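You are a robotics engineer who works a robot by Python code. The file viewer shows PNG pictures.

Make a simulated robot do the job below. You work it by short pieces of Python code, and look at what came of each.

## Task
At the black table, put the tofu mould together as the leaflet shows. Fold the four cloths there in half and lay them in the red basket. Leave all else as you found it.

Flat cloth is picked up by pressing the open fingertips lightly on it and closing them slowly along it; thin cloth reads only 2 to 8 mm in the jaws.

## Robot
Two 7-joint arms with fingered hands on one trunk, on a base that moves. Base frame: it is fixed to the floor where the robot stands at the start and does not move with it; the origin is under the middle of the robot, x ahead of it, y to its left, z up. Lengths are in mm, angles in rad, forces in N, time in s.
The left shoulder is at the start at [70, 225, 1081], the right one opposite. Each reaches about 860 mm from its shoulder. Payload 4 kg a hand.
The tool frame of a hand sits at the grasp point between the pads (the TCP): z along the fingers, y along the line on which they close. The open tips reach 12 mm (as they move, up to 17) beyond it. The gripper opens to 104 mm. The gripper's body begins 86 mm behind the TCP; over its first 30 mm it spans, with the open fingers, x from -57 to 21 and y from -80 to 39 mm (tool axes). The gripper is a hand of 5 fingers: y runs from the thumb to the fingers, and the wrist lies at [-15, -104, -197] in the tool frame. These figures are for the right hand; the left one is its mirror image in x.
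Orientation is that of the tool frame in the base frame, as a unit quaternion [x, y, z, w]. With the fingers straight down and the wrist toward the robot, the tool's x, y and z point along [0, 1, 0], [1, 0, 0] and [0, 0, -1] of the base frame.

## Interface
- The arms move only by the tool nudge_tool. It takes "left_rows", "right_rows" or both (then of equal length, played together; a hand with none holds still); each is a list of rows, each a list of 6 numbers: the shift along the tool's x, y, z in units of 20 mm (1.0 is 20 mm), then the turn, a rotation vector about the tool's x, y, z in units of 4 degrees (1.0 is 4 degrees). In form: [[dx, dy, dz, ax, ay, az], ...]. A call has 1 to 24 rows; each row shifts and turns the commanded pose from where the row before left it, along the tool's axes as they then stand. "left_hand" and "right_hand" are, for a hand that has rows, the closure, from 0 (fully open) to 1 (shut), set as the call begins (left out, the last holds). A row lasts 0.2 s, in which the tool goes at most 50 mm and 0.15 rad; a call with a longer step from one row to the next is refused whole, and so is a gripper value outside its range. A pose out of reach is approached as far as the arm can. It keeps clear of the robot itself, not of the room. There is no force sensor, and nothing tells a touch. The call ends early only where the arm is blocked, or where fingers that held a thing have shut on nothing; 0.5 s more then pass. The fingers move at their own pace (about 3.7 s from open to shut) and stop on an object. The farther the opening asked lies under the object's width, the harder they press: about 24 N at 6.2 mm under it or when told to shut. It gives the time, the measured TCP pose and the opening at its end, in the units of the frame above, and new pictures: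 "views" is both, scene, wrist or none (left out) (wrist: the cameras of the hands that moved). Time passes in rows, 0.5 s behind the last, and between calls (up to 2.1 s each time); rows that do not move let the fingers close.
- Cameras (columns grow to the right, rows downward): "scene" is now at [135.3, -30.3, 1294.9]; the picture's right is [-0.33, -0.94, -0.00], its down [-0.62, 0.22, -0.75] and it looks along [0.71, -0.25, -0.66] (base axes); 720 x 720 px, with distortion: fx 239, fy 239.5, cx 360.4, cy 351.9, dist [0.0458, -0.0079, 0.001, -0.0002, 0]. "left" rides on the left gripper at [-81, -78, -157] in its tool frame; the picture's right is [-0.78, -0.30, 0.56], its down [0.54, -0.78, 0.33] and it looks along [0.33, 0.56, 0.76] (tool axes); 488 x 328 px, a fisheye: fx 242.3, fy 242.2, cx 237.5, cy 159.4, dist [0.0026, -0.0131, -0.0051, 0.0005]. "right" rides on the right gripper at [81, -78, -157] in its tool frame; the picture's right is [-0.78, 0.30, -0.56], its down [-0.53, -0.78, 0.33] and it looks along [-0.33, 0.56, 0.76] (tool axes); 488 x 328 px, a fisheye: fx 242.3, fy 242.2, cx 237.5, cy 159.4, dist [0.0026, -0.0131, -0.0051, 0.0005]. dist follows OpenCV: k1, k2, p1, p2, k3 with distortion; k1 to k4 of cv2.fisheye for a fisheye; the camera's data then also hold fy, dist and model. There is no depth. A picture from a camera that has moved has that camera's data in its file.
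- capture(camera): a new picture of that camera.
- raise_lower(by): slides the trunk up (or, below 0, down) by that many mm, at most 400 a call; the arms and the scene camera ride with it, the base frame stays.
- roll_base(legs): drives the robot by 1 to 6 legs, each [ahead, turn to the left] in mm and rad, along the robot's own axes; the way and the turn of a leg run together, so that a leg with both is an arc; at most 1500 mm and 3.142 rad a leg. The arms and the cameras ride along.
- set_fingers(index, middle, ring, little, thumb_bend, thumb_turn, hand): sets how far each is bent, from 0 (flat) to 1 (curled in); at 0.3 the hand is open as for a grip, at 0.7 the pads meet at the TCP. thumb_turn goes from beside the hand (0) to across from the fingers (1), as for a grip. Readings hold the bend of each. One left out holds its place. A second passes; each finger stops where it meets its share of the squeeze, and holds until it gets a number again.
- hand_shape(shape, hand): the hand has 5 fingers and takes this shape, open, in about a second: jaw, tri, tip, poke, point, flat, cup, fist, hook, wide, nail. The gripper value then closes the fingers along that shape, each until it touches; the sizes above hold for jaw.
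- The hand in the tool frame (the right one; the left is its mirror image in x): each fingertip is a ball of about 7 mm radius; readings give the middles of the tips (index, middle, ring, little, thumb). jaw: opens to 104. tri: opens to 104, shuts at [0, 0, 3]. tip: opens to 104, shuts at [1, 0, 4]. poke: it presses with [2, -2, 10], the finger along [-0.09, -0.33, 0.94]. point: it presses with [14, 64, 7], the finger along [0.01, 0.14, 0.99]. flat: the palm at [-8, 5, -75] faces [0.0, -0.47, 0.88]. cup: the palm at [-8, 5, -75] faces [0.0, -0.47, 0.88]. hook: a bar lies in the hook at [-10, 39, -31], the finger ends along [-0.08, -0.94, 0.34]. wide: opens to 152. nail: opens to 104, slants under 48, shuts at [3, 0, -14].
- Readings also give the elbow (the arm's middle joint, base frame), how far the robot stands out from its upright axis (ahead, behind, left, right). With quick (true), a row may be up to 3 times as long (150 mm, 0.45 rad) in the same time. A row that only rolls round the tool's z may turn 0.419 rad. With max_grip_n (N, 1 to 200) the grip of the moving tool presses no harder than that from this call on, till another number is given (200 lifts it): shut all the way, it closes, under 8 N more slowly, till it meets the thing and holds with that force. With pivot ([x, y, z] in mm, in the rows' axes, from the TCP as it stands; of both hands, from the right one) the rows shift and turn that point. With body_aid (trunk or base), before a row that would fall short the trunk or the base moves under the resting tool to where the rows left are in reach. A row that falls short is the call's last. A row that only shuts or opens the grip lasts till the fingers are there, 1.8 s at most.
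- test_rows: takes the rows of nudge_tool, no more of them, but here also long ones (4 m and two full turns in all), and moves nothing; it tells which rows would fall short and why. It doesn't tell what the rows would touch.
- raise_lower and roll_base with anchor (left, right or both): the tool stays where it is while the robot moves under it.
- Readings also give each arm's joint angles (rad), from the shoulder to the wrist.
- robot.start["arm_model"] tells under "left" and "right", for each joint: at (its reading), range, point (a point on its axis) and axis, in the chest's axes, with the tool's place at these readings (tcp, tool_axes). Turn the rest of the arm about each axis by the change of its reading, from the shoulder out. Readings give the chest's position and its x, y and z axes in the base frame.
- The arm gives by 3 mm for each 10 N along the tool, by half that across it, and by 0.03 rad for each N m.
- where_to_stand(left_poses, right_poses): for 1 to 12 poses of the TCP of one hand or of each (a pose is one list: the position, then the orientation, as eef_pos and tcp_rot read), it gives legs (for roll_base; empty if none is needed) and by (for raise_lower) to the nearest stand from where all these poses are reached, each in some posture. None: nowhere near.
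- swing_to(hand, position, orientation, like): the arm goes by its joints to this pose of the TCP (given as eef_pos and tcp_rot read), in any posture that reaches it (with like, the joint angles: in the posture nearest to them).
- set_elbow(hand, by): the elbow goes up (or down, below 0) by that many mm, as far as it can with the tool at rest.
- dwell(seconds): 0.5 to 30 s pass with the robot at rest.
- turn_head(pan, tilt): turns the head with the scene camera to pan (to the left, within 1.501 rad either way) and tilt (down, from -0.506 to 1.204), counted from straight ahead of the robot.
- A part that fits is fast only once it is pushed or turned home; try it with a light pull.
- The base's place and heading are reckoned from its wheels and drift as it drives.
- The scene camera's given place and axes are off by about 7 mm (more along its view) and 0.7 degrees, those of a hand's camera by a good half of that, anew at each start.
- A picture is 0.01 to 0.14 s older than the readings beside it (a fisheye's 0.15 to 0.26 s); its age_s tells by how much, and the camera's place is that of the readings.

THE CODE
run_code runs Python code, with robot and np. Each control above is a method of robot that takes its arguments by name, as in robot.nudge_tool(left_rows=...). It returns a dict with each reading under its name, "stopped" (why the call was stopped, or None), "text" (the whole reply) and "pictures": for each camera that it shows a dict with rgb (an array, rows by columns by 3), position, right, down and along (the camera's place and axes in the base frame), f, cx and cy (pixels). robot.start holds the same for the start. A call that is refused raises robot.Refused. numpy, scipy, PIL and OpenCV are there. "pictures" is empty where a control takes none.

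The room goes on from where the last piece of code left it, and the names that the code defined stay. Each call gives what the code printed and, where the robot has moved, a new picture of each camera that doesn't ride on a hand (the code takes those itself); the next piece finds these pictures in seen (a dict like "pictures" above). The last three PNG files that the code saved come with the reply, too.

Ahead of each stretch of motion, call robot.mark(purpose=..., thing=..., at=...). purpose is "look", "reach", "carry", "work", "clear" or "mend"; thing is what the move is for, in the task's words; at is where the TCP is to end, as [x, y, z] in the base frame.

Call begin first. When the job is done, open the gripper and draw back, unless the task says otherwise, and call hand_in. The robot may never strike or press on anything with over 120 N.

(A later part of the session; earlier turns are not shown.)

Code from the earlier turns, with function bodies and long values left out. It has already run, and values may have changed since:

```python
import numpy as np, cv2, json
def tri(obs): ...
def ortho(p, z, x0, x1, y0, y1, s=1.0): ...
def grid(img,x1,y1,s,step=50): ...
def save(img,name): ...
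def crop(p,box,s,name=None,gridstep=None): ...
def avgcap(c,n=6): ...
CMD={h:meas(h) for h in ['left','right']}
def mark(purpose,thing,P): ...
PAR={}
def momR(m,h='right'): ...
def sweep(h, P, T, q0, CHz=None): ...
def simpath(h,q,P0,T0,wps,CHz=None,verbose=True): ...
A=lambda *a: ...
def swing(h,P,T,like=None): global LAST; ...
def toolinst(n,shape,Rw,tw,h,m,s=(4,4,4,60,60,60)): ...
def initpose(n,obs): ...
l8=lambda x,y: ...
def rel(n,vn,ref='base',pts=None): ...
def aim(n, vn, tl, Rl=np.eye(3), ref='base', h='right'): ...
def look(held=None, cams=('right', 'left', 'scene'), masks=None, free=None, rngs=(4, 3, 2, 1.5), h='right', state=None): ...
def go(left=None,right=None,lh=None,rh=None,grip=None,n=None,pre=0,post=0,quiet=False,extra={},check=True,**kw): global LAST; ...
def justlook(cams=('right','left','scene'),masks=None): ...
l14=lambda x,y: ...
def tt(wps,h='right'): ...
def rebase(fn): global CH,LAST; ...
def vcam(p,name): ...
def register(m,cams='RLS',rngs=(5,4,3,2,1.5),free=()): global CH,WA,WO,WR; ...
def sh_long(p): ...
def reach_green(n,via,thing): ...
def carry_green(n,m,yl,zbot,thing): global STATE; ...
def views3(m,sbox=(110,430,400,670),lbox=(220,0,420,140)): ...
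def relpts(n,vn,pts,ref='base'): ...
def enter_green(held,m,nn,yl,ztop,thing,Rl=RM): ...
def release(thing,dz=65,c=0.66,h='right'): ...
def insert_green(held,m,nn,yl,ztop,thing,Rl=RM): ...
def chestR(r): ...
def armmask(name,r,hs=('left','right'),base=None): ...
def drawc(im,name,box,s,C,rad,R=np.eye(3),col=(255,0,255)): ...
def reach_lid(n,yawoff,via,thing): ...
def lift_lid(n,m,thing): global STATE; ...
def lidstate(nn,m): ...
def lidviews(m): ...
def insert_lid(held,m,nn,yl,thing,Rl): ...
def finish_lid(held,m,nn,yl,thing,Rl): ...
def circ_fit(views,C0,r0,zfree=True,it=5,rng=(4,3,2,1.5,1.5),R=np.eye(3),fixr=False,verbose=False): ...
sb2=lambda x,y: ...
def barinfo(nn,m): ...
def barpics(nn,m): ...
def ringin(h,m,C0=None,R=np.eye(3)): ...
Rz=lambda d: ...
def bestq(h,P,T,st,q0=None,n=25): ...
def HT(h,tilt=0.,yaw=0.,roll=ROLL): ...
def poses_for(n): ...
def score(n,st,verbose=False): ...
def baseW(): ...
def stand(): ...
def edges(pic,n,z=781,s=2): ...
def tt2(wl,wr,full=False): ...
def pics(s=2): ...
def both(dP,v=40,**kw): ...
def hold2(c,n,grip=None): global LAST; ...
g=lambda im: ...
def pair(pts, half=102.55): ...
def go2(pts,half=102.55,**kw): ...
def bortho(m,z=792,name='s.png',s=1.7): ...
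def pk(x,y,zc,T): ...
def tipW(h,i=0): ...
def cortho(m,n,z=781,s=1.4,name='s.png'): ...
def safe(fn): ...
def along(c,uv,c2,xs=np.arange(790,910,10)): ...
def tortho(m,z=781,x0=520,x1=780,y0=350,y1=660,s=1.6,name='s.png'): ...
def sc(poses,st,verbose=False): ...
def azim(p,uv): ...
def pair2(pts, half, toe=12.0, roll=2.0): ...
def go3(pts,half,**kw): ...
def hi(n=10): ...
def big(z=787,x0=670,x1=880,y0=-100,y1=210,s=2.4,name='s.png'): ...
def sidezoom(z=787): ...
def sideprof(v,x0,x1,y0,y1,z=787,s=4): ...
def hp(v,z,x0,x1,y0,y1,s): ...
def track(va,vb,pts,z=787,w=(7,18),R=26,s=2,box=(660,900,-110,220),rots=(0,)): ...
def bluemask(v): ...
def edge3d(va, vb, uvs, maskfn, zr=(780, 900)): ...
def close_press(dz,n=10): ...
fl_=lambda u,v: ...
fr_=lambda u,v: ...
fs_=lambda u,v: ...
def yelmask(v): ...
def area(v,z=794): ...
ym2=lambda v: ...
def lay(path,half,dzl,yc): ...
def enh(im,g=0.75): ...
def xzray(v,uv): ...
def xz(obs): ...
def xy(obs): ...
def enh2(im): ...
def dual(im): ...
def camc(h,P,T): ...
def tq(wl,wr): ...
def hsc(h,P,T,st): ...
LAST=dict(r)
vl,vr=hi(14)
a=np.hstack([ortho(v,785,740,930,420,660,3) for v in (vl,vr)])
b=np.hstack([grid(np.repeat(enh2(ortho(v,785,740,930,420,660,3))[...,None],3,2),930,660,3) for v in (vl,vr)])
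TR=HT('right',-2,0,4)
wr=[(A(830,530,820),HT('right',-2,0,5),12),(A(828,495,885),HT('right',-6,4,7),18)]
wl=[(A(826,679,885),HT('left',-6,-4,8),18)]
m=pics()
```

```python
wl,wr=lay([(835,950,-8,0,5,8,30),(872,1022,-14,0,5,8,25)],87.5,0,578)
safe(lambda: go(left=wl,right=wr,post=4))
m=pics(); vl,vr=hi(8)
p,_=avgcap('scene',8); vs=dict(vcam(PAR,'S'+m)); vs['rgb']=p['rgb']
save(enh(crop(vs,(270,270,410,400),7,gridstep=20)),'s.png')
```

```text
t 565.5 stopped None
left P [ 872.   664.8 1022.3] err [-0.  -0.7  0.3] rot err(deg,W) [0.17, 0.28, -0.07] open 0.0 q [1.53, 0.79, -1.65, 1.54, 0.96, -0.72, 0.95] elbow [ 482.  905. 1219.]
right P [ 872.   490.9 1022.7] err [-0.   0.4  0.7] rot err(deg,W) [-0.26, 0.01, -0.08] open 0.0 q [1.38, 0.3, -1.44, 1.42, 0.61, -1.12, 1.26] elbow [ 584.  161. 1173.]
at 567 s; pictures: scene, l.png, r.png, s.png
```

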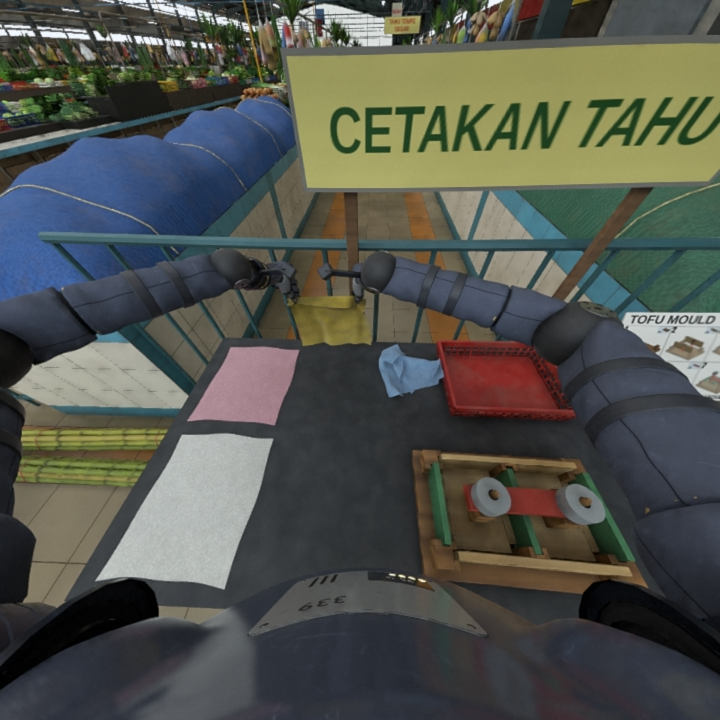

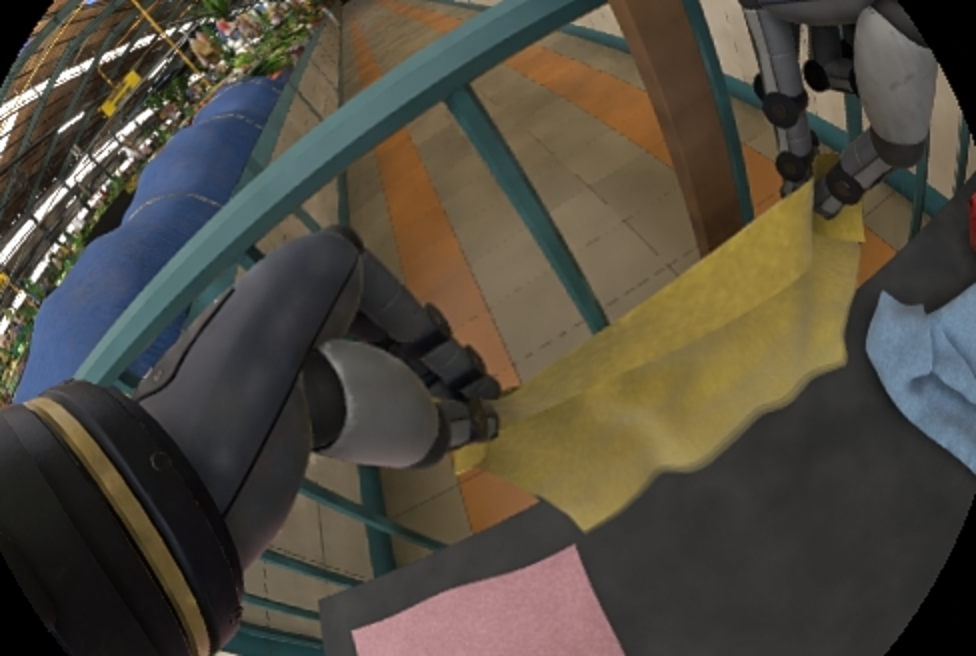

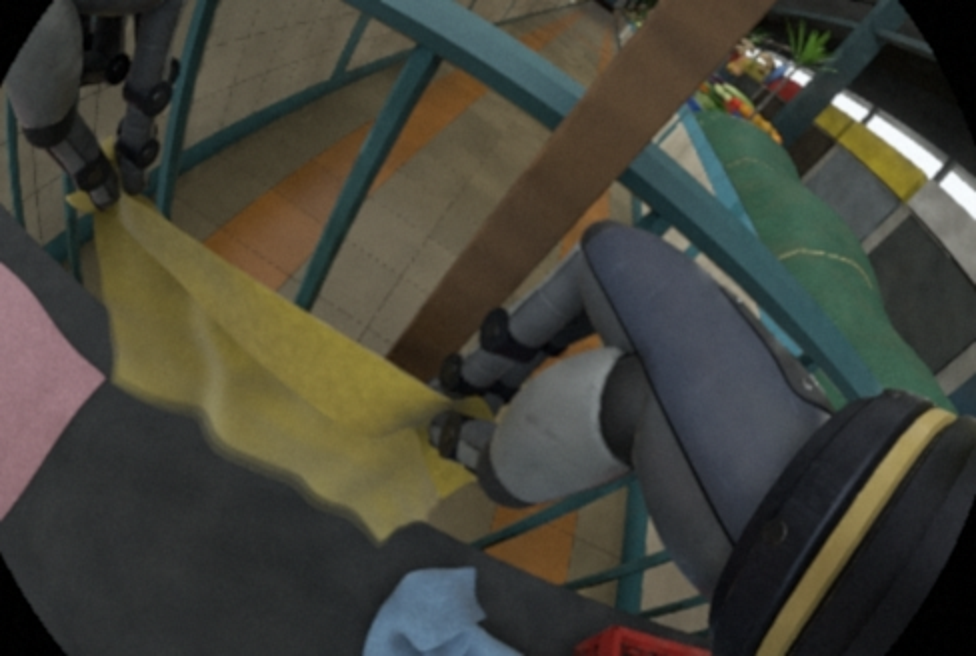

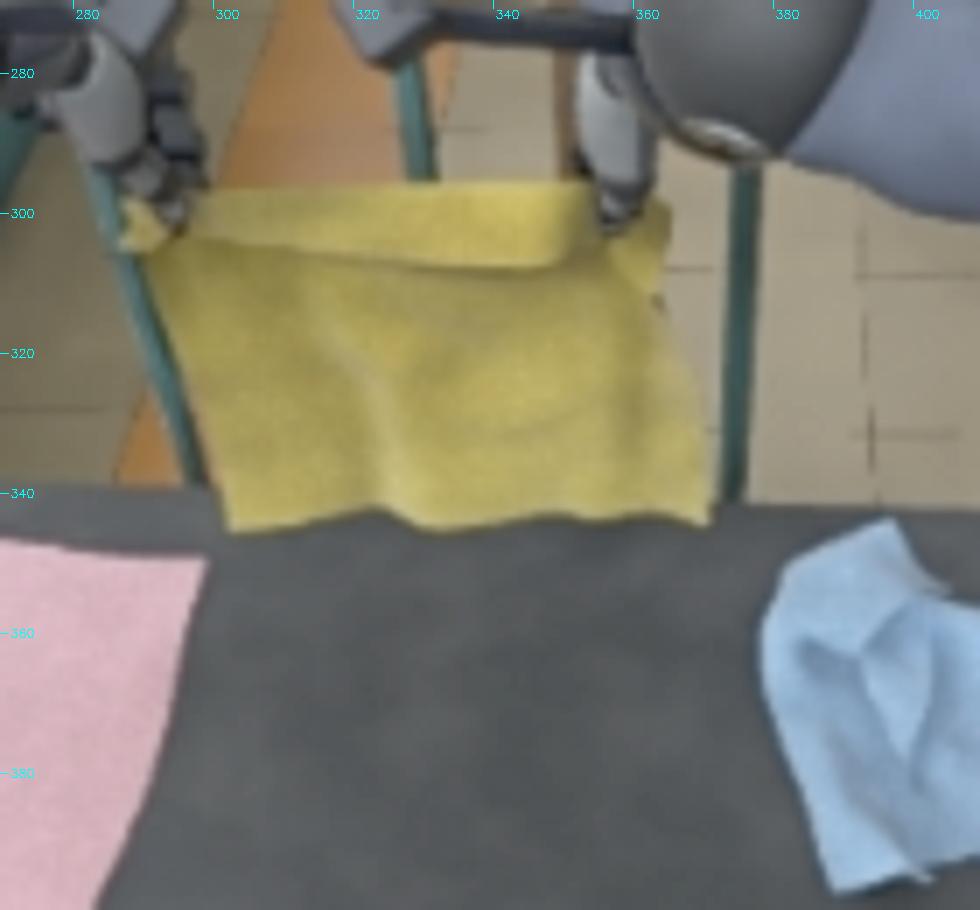

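```python
save(enh(crop(vl,(220,60,460,290),4,gridstep=20)),'l.png')
save(enh(crop(vr,(20,80,260,300),4,gridstep=20)),'r.png')
```

```text
at 567 s; pictures: l.png, r.png
```

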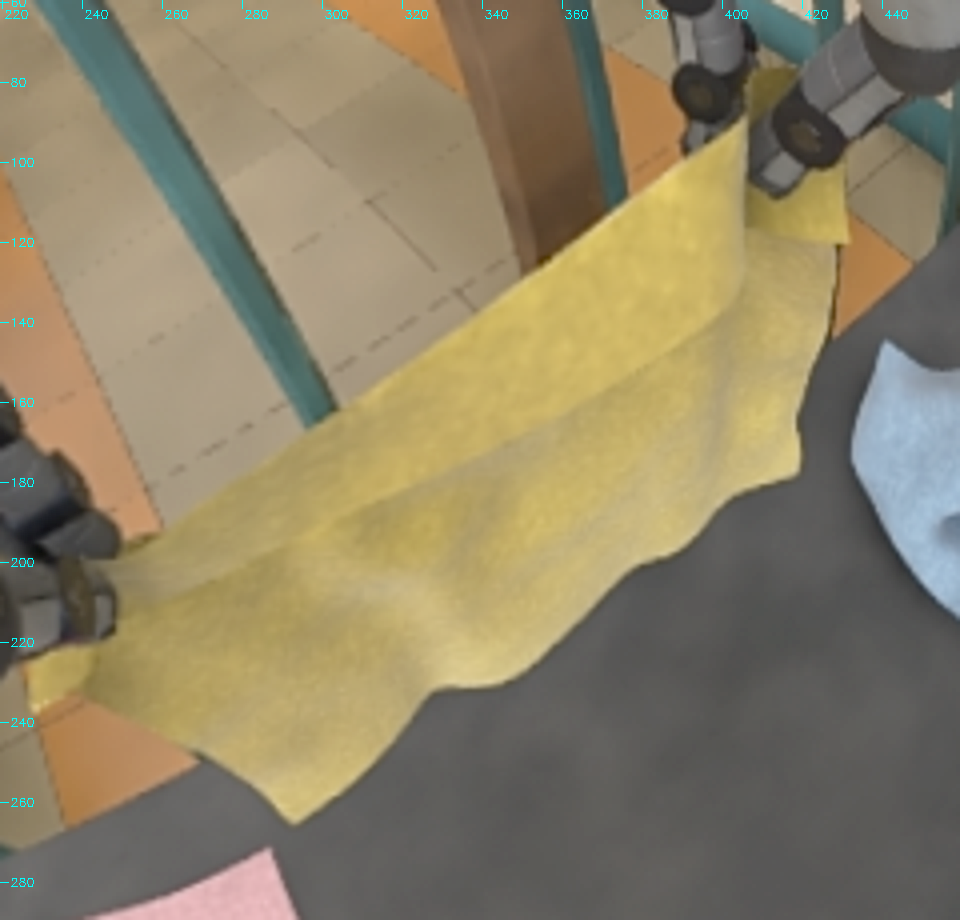

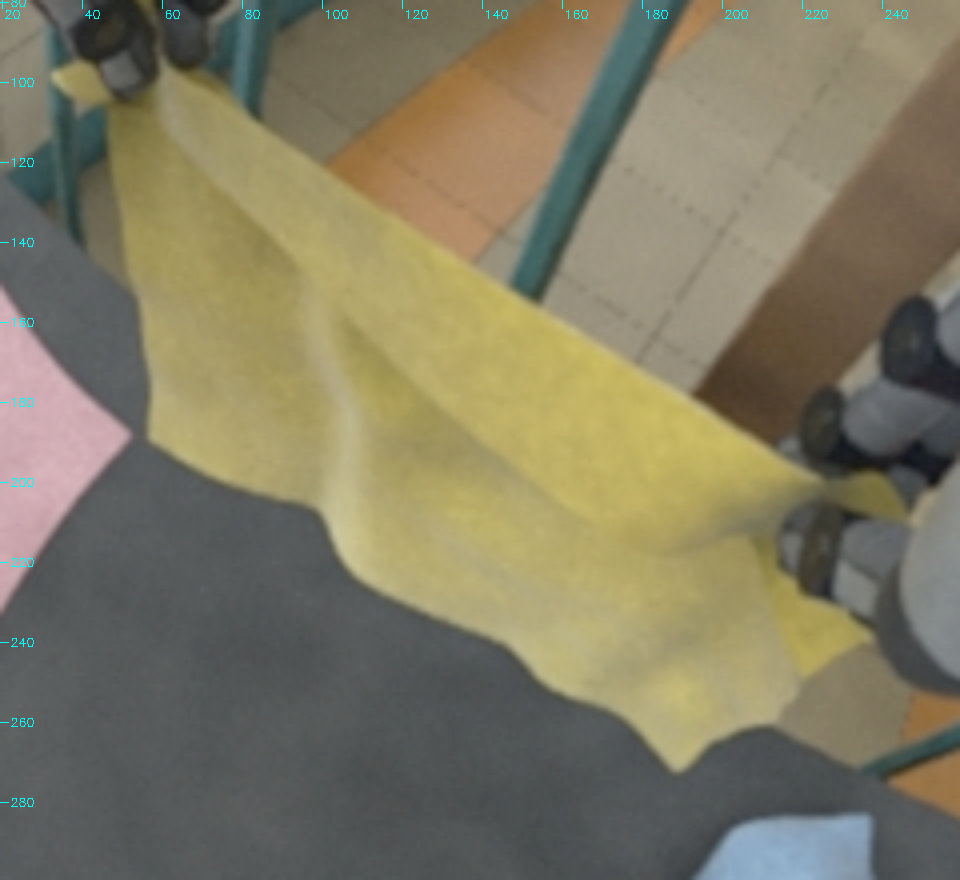

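```python
print('BL',tri([(vl,(293,265.5)),(vr,(56,189.5)),(vs,(302,345.5))]))
print('BR',tri([(vl,(419.5,177)),(vr,(189,272.5)),(vs,(370.5,344.5))]))
print('TL',tri([(vl,(227.5,237)),(vr,(32,97.5))]))
print('TR',tri([(vl,(431.5,120.5)),(vs,(364,311))]))
```

```text
BL (array([876.9, 689.1, 805.9]), [array([-0.2,  0.3]), array([-0.1, -0.2]), array([0.3, 0. ])])
BR (array([877.1, 448.8, 821.1]), [array([-0.2,  0.1]), array([-0.7,  0.3]), array([ 0.3, -0.2])])
TL (array([ 857.5,  691.3, 1001.2]), [array([-0.2, -0.4]), array([-0.2,  0.3])])
TR (array([852.1, 471.8, 985.1]), [array([-0.2, -2. ]), array([-0.3,  0.6])])
at 567 s; pictures: none, as the robot has not moved
```

```python
mark('mend','yellow cloth laid flat',A(640,578,794))
H=87.5
wl1,wr1=lay([(858,1000,-13,0,5,8,14),(812,966,-11,0,5,8,16)],H,12,577)
wl2,wr2=lay([(745,895,-7,0,5,8,22),(685,828,-3,0,5,8,22)],H,4,577)
wl3,wr3=lay([(648,802,-1,0,5,8,15),(636,796,-1,0,5,8,8)],H,0,577)
wl=wl1+wl2+wl3; wr=wr1+wr2+wr3
wr[-1]=(wr[-1][0]+A(6,0,0),)+wr[-1][1:]; wr[-2]=(wr[-2][0]+A(6,0,0),)+wr[-2][1:]
safe(lambda: go(left=wl,right=wr,post=2))
m=pics(); tortho(m,781,560,900,400,730,1.5)
```

```text
t 571.8 stopped None
left P [638.1 663.6 800.8] err [ 2.1 -0.9  4.8] rot err(deg,W) [0.08, -0.43, -0.13] open 0.0 q [1.04, 1.03, -1.76, 2.02, 0.28, -0.78, 1.48] elbow [ 392.  954. 1132.]
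right P [641.6 489.5 796.1] err [-0.4  0.   0.1] rot err(deg,W) [-0.12, -0.15, -0.38] open 0.0 q [0.96, 0.37, -1.68, 1.83, 0.24, -1.3, 1.7] elbow [ 525.  135. 1047.]
at 572 s; pictures: scene, l.png, r.png, s.png
```

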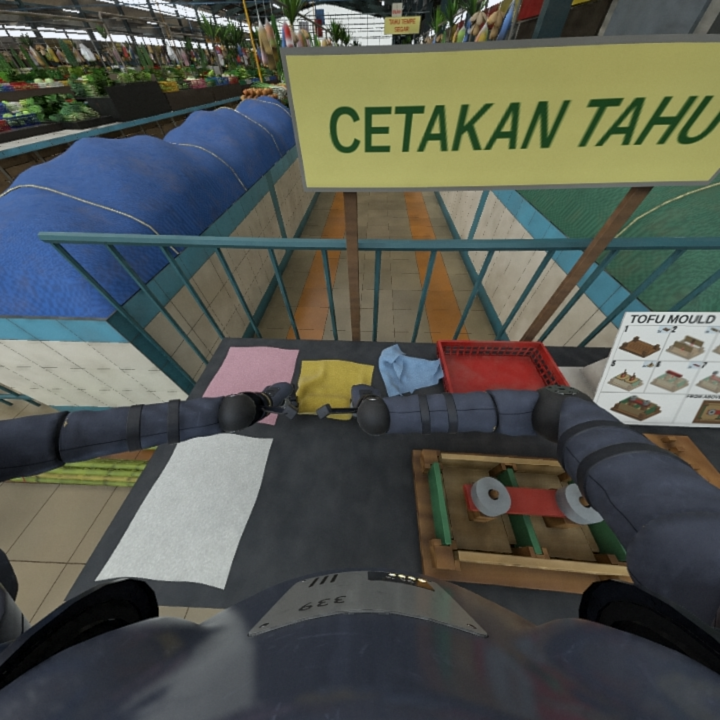

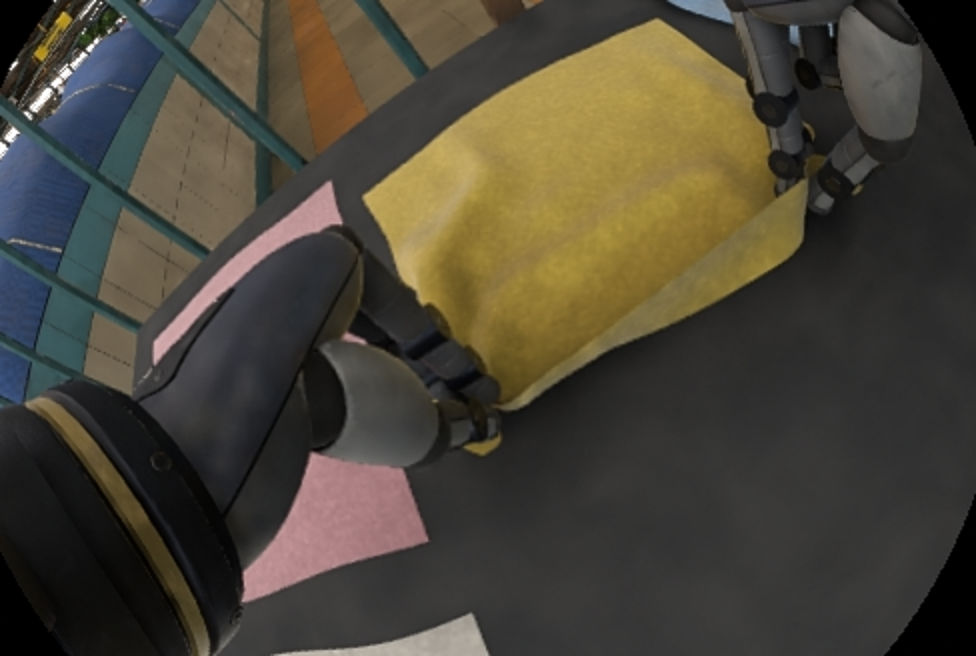

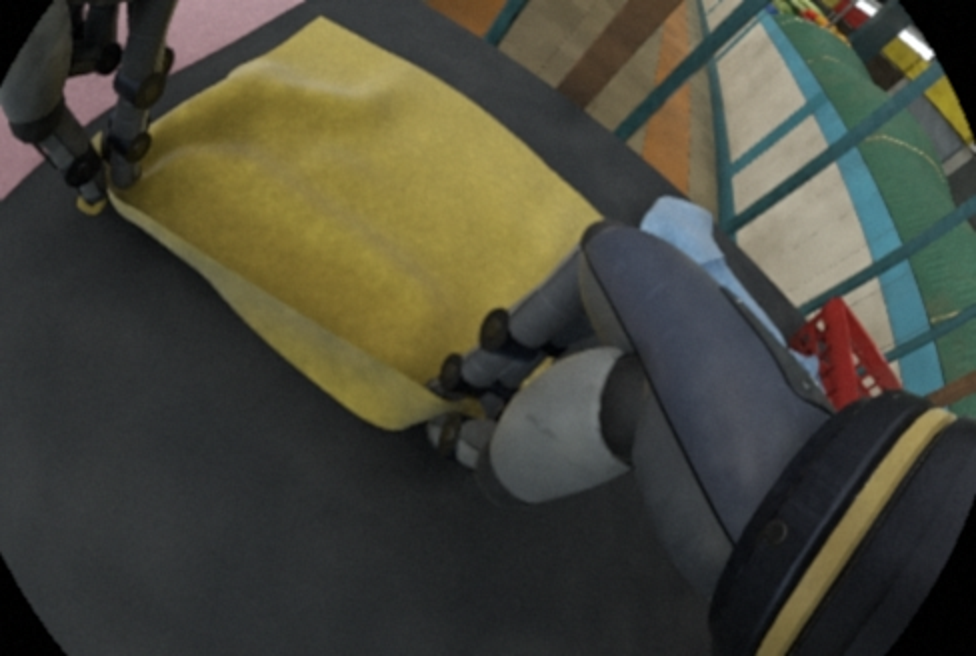

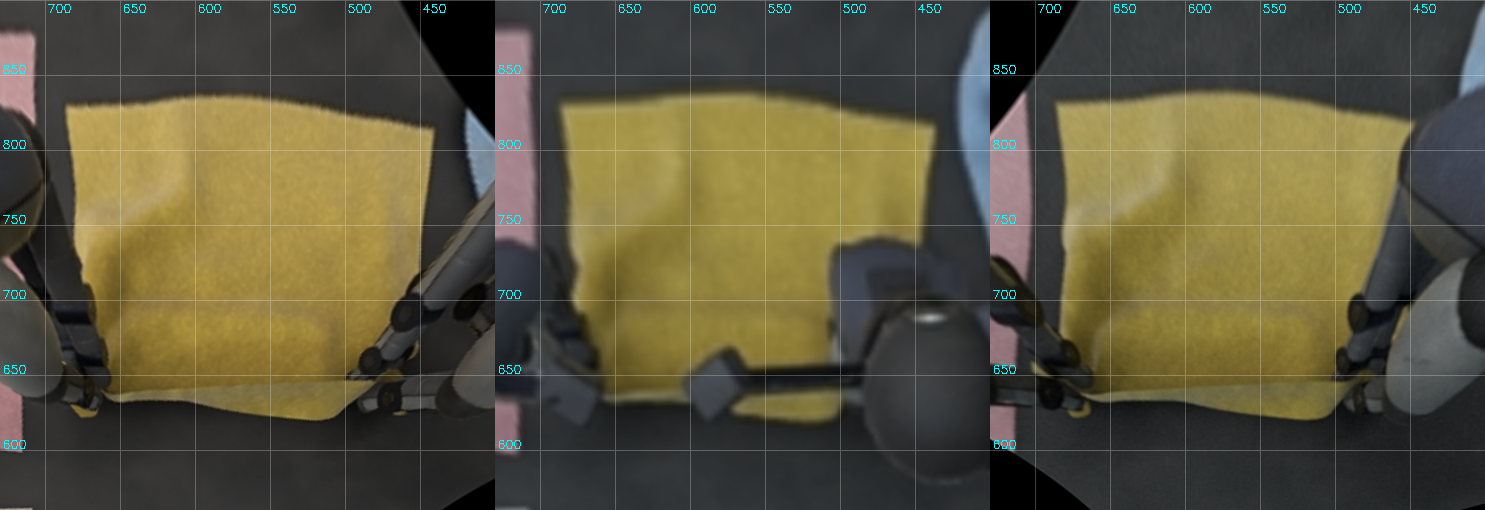

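```python
mark('work','yellow cloth edge',A(606,578,792))
wl=[(CMD['left'][0]+A(-8,0,-2),HT('left',-1,-5,8),3),(CMD['left'][0]+A(-32,1,-4),HT('left',-1,-5,8),3)]
wr=[(CMD['right'][0]+A(-8,0,-2),HT('right',-1,5,8),3),(CMD['right'][0]+A(-32,-1,-4),HT('right',-1,5,8),3)]
safe(lambda: go(left=wl,right=wr,lh=0.42,rh=0.42,n=12,post=0,check=False,ease=False))
mark('clear','yellow cloth',A(650,570,860))
wl,wr=lay([(610,825,-1,0,3,8,20),(640,865,-4,0,0,7,22)],95,0,570)
safe(lambda: go(left=wl,right=wr,post=2))
m=pics(); tortho(m,781,520,870,400,730,1.5)
```

```text
t 574.7 stopped None
left P [603.9 666.4 792.8] err [-0.1  0.9  0.8] rot err(deg,W) [0.33, 0.02, -0.16] open 61.5 q [0.96, 1.08, -1.76, 2.09, 0.18, -0.81, 1.53] elbow [ 373.  962. 1128.]
right P [609.9 488.4 792.7] err [-0.1 -0.1  0.7] rot err(deg,W) [-0.03, -0.07, -0.38] open 60.0 q [0.91, 0.38, -1.7, 1.9, 0.18, -1.36, 1.74] elbow [ 516.  131. 1035.]
t 576.4 stopped None
left P [639.8 665.5 865.7] err [-0.2  0.5  0.7] rot err(deg,W) [-0.05, 0.01, -0.07] open 60.9 q [1.12, 1.09, -1.7, 2.19, 0.33, -0.97, 1.52] elbow [ 383.  964. 1152.]
right P [640.4 475.2 865.2] err [0.4 0.2 0.2] rot err(deg,W) [-0.04, -0.12, -0.15] open 59.7 q [1.02, 0.4, -1.61, 2.01, 0.28, -1.53, 1.72] elbow [ 534.  127. 1065.]
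at 576 s; pictures: scene, l.png, r.png, s.png
```

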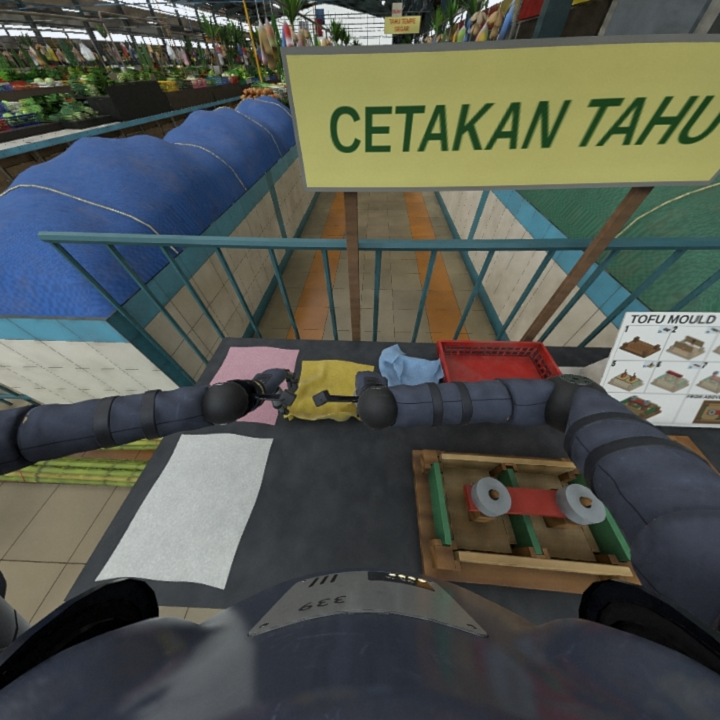

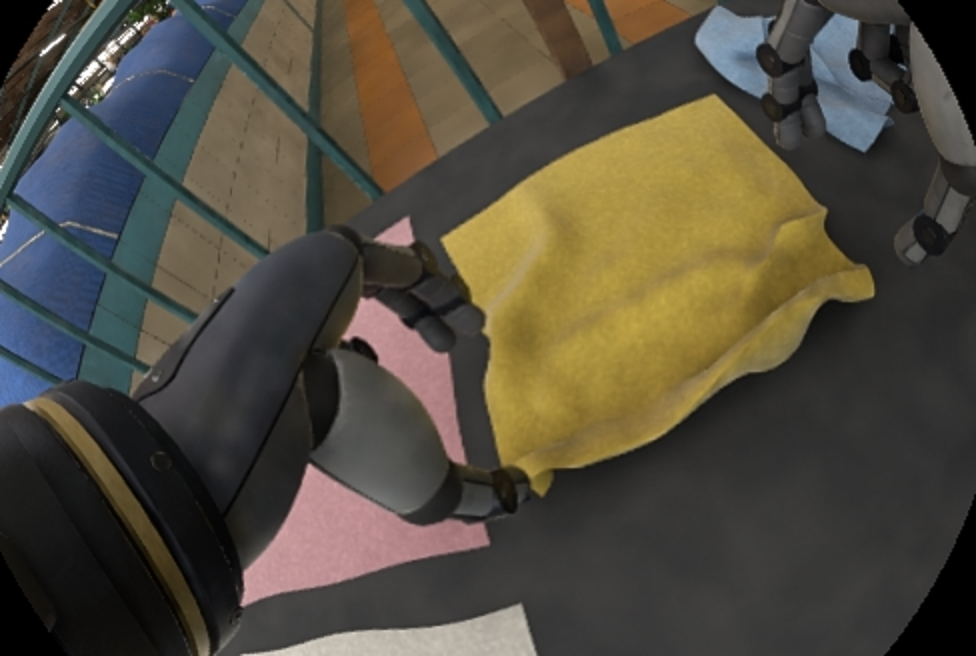

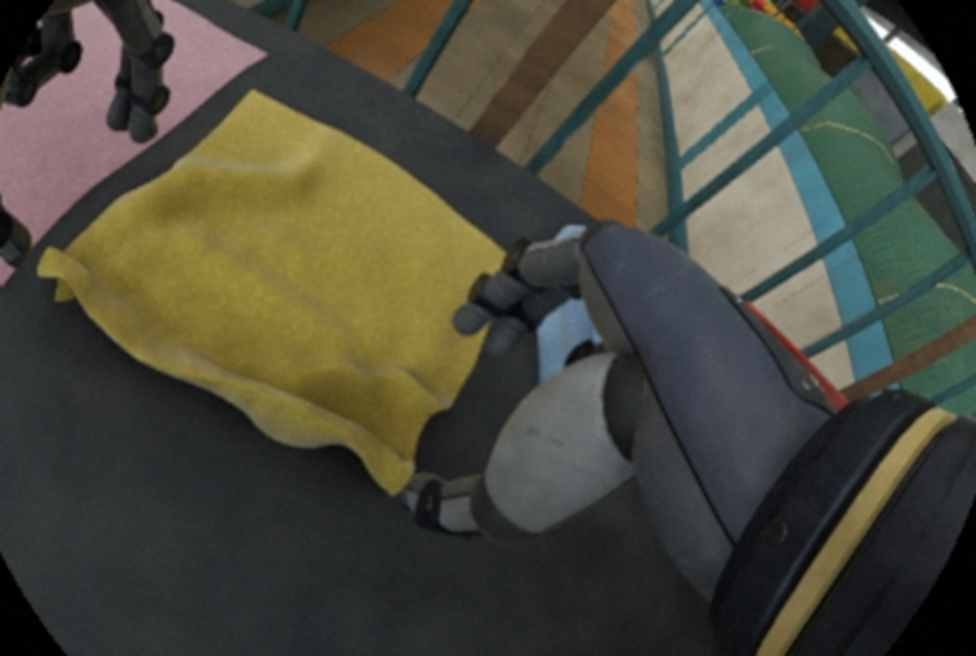

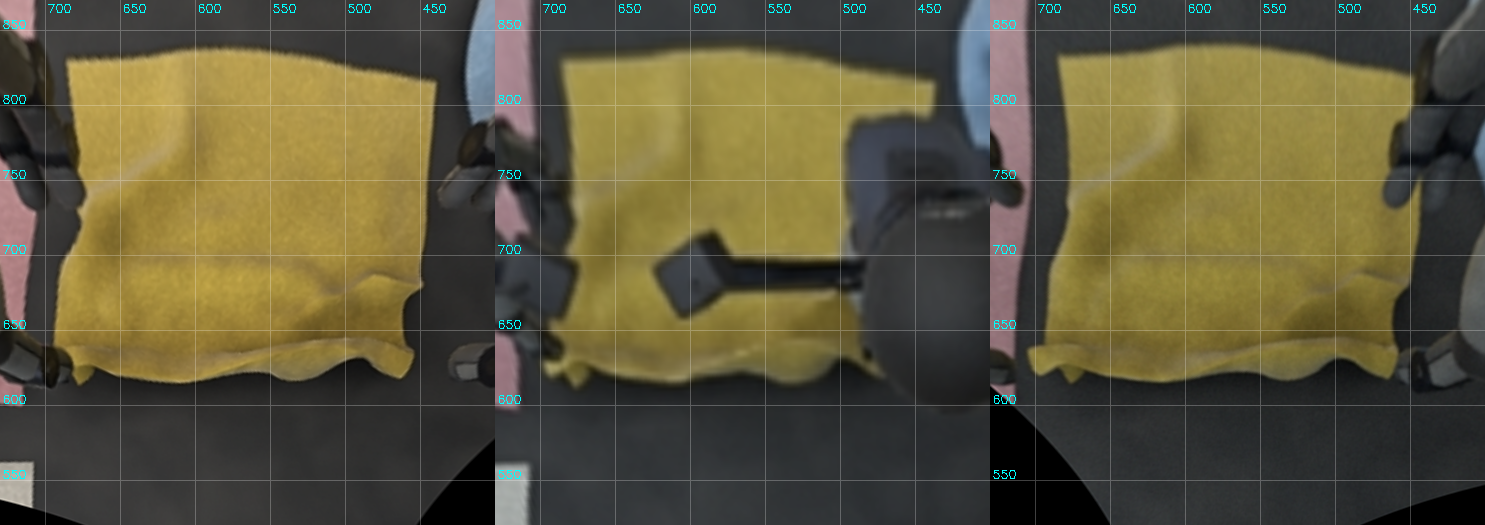

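```python
vl,vr=hi(14)
a=np.hstack([grid(ortho(v,781,590,860,420,720,2.6),860,720,2.6) for v in (vl,vr)])
b=np.hstack([grid(np.repeat(enh2(ortho(v,781,590,860,420,720,2.6))[...,None],3,2),860,720,2.6) for v in (vl,vr)])
save(np.vstack([a,b]),'s.png')
save(enh(crop(vl,(200,30,450,260),4,gridstep=20)),'l.png')
save(enh(crop(vr,(10,30,270,260),4,gridstep=20)),'r.png')
```

```text
at 576 s; pictures: s.png, l.png, r.png
```

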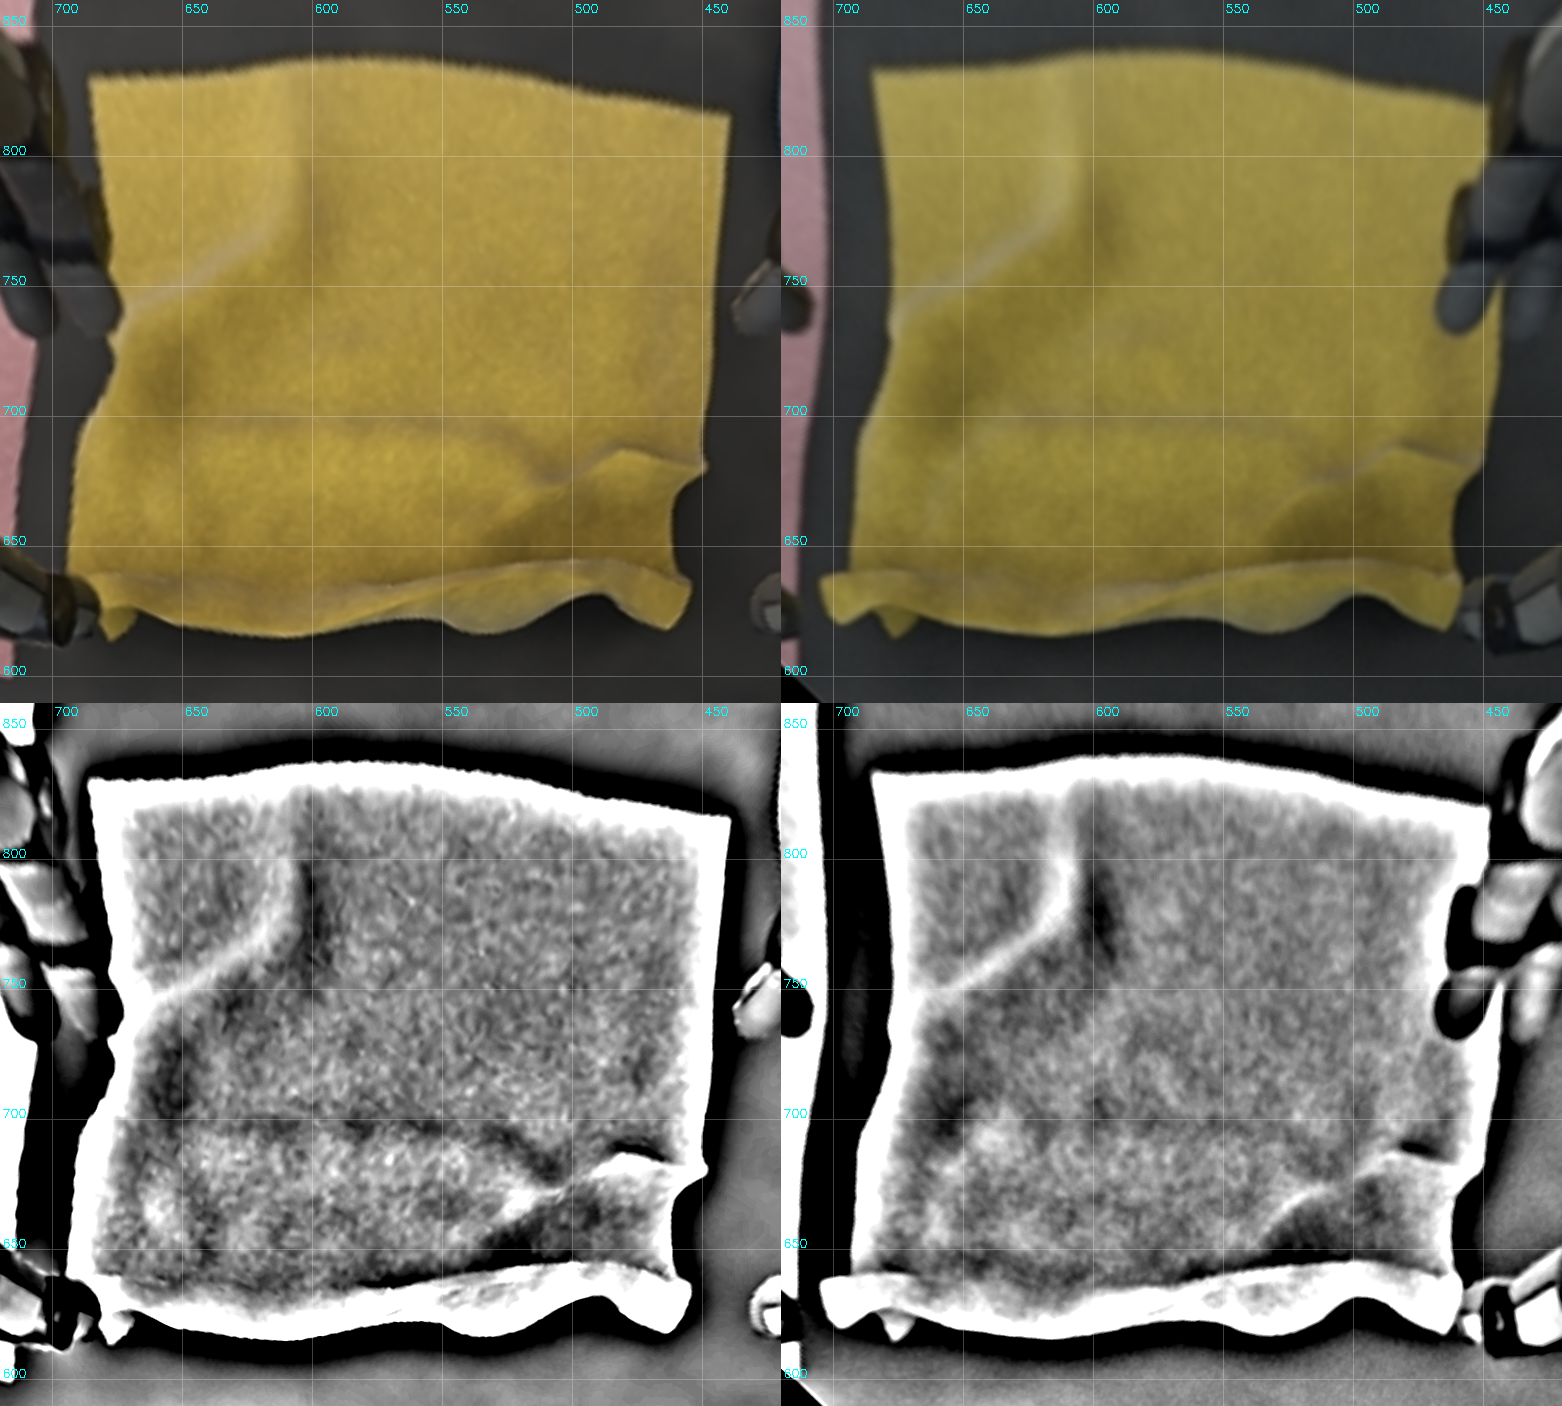

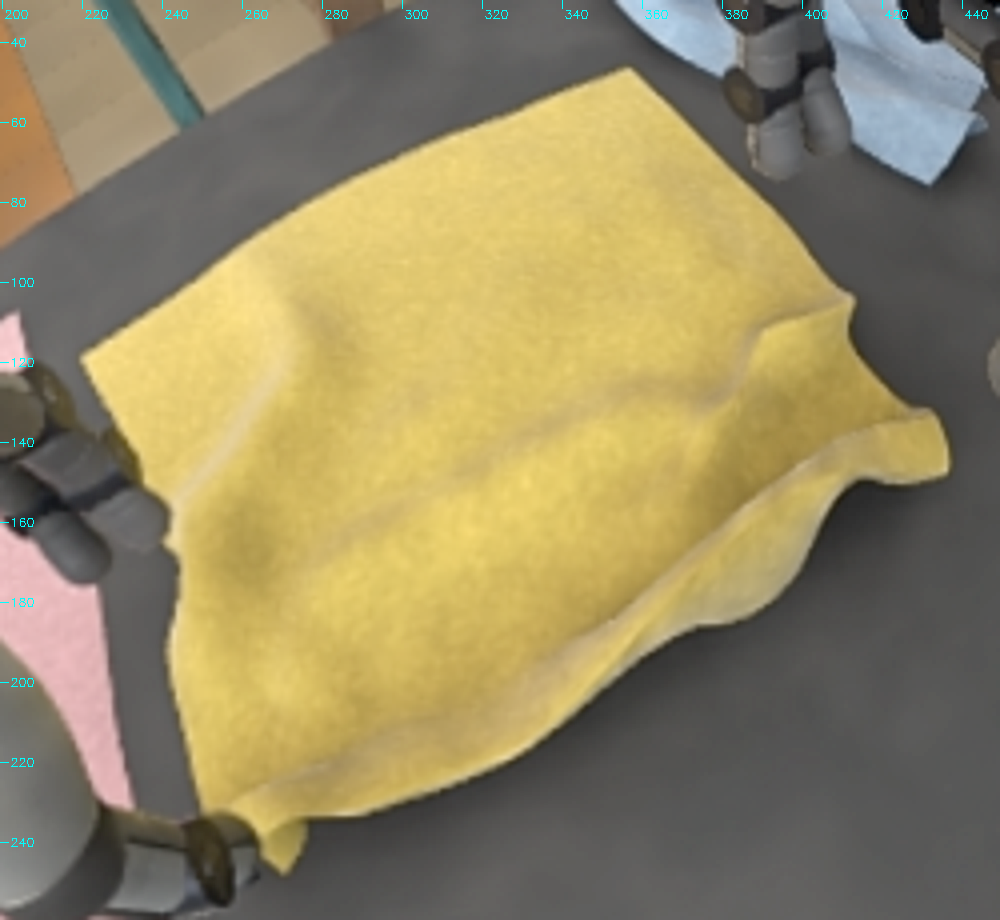

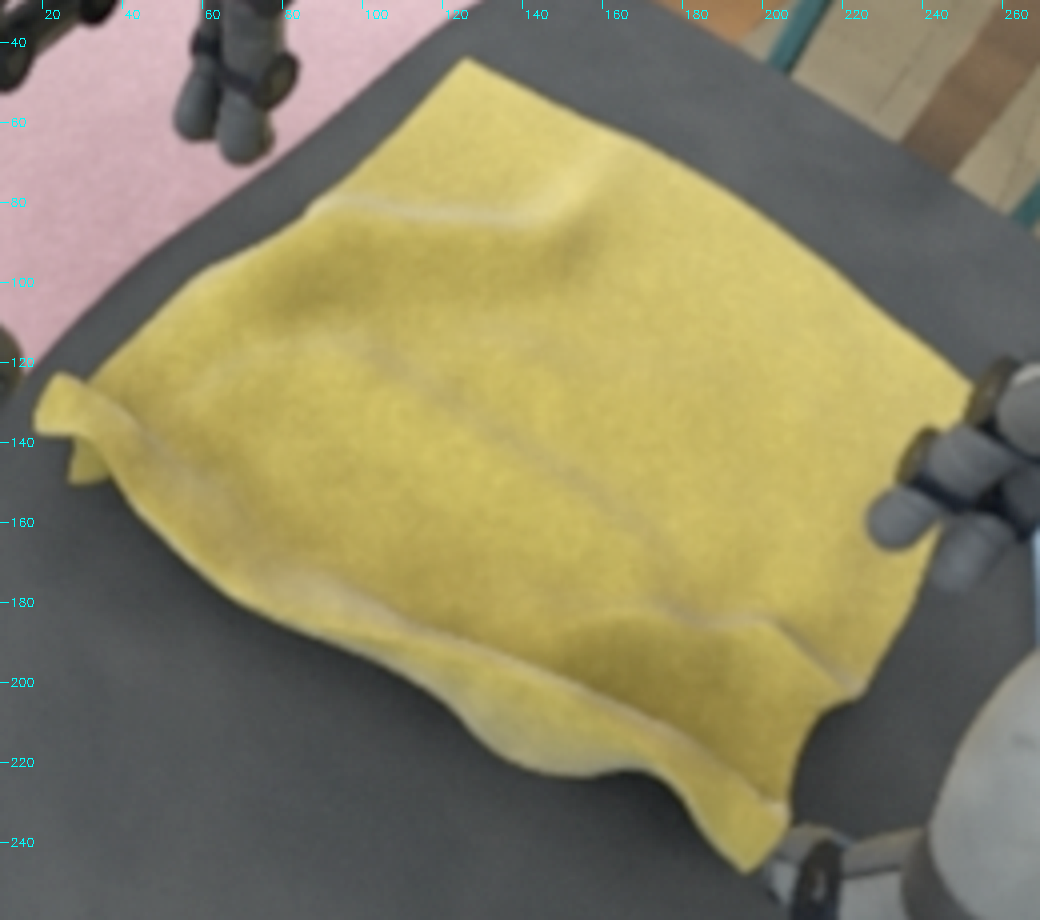

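```python
mark('reach','yellow cloth midline',A(687,568,792))
H=93.3; YW=-4.9
wl,wr=pair2([(702,568,835,-2,YW,20),(698,568,806,-2,YW,14),(687.5,568,797,-2,YW,8),(687.5,568,791.5,-2,YW,5)],H,2,7.5)
safe(lambda: go(left=wl,right=wr,lh=0.6,rh=0.6,post=2))
for h in ('left','right'): print(h,[tipW(h,i).round(1) for i in (0,1,4)])
m=pics(); tortho(m,783,590,860,420,720,1.7)
```

```text
t 579.3 stopped None
left P [694.7 661.6 792.7] err [-0.8  0.7  1.2] rot err(deg,W) [0.3, 0.2, -0.17] open 42.9 q [1.08, 0.92, -1.74, 1.81, 0.41, -0.69, 1.35] elbow [ 422.  934. 1126.]
right P [679.5 474.9 792.6] err [-0.1 -0.1  1.1] rot err(deg,W) [-0.25, -0.15, -0.11] open 42.9 q [0.96, 0.36, -1.64, 1.73, 0.24, -1.32, 1.74] elbow [ 527.  140. 1047.]
left [array([721.5, 648.6, 789.9]), array([722.6, 666.8, 789.5]), array([666.4, 664.6, 789.3])]
right [array([708.1, 482.7, 790.5]), array([706. , 465.6, 788.8]), array([650.4, 477.2, 788.3])]
at 579 s; pictures: scene, l.png, r.png, s.png
```

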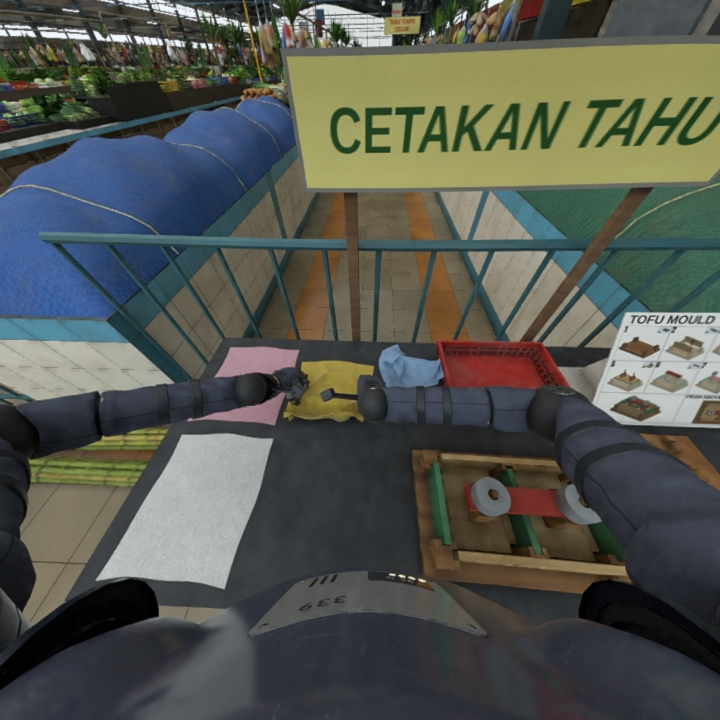

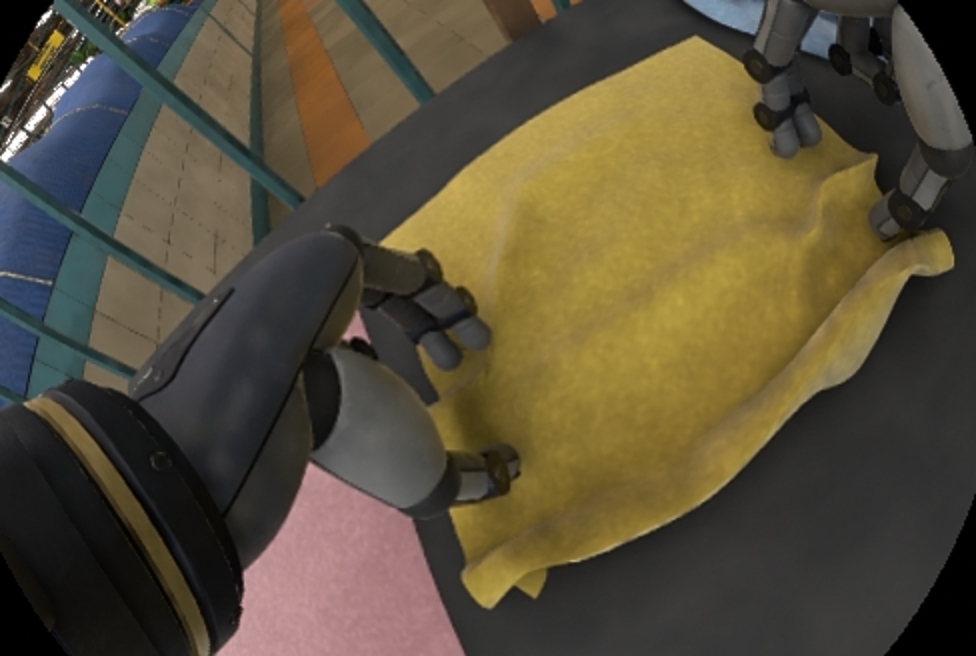

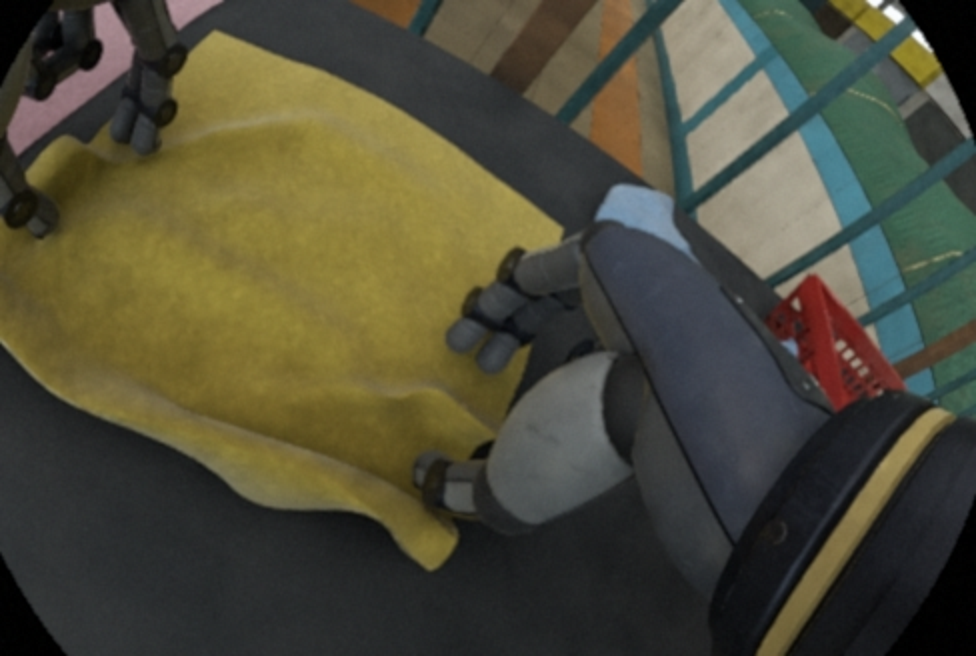

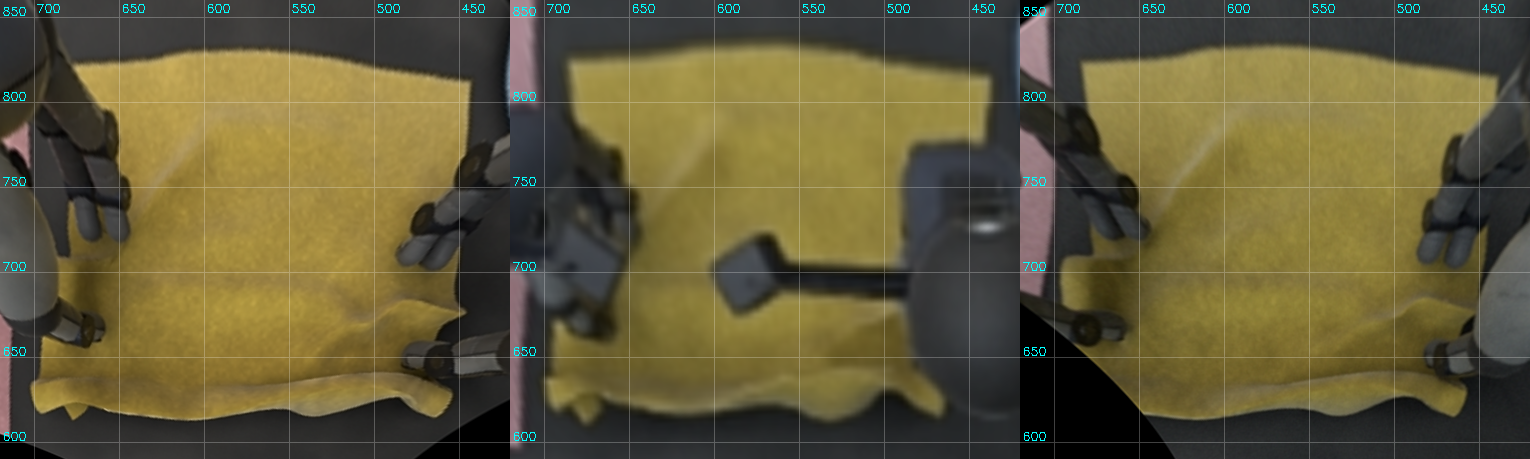

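```python
mark('work','fold yellow cloth',A(700,568,930))
close_press(-2.4,9)
wl,wr=pair2([(688,568,815,-2,YW,12),(700,562,880,-6,-2,24),(712,555,945,-10,0,24)],92.5,4,7)
safe(lambda: go(left=wl,right=wr,post=4))
m=pics(); vl,vr=hi(8)
p,_=avgcap('scene',8); vs=dict(vcam(PAR,'S'+m)); vs['rgb']=p['rgb']
save(enh(crop(vs,(260,300,420,430),6,gridstep=20)),'s.png')
```

```text
t 581.8 stopped None
left P [694.9 661.5 790.3] err [-0.5  0.5  1.2] rot err(deg,W) [0.27, 0.04, -0.08] open 1.2 q [1.07, 0.92, -1.74, 1.81, 0.4, -0.68, 1.36] elbow [ 422.  933. 1124.]
right P [680.1 475.4 792. ] err [0.6 0.4 2.9] rot err(deg,W) [-0.05, -0.43, -0.12] open 3.5 q [0.95, 0.36, -1.64, 1.73, 0.24, -1.32, 1.74] elbow [ 526.  140. 1046.]
[[-9.4, -4.5, 2.3], [12.3, -2.4, 0.6], [24.6, -6.8, -60.8], [35.7, -8.2, -66.2], [-1.6, -9.8, 1.4]] [[7.9, -1.0, 2.6], [-9.9, 1.1, 1.9], [-25.4, -6.7, -58.8], [-35.7, -7.9, -64.7], [1.2, -14.2, 1.9]]
t 585.1 stopped stopped in row 13 (left hand): the held thing left the tool; the commanded pose is now the measured one
left P [711.2 648.5 945.4] err [-0.8  1.   0.4] rot err(deg,W) [0.34, -0.1, -0.14] open 0.0 q [1.3, 1.03, -1.63, 2.11, 0.52, -0.94, 1.35] elbow [ 414.  954. 1178.]
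right P [711.8 462.2 945.4] err [-0.2 -0.3  0.4] rot err(deg,W) [-0.03, 0.15, -0.01] open 0.0 q [1.2, 0.48, -1.52, 1.99, 0.4, -1.42, 1.57] elbow [ 553.  105. 1120.]
!! ended early: stopped in row 13 (left hand): the held thing left the tool; the commanded pose is now the measured one
at 585 s; pictures: scene, l.png, r.png, s.png
```

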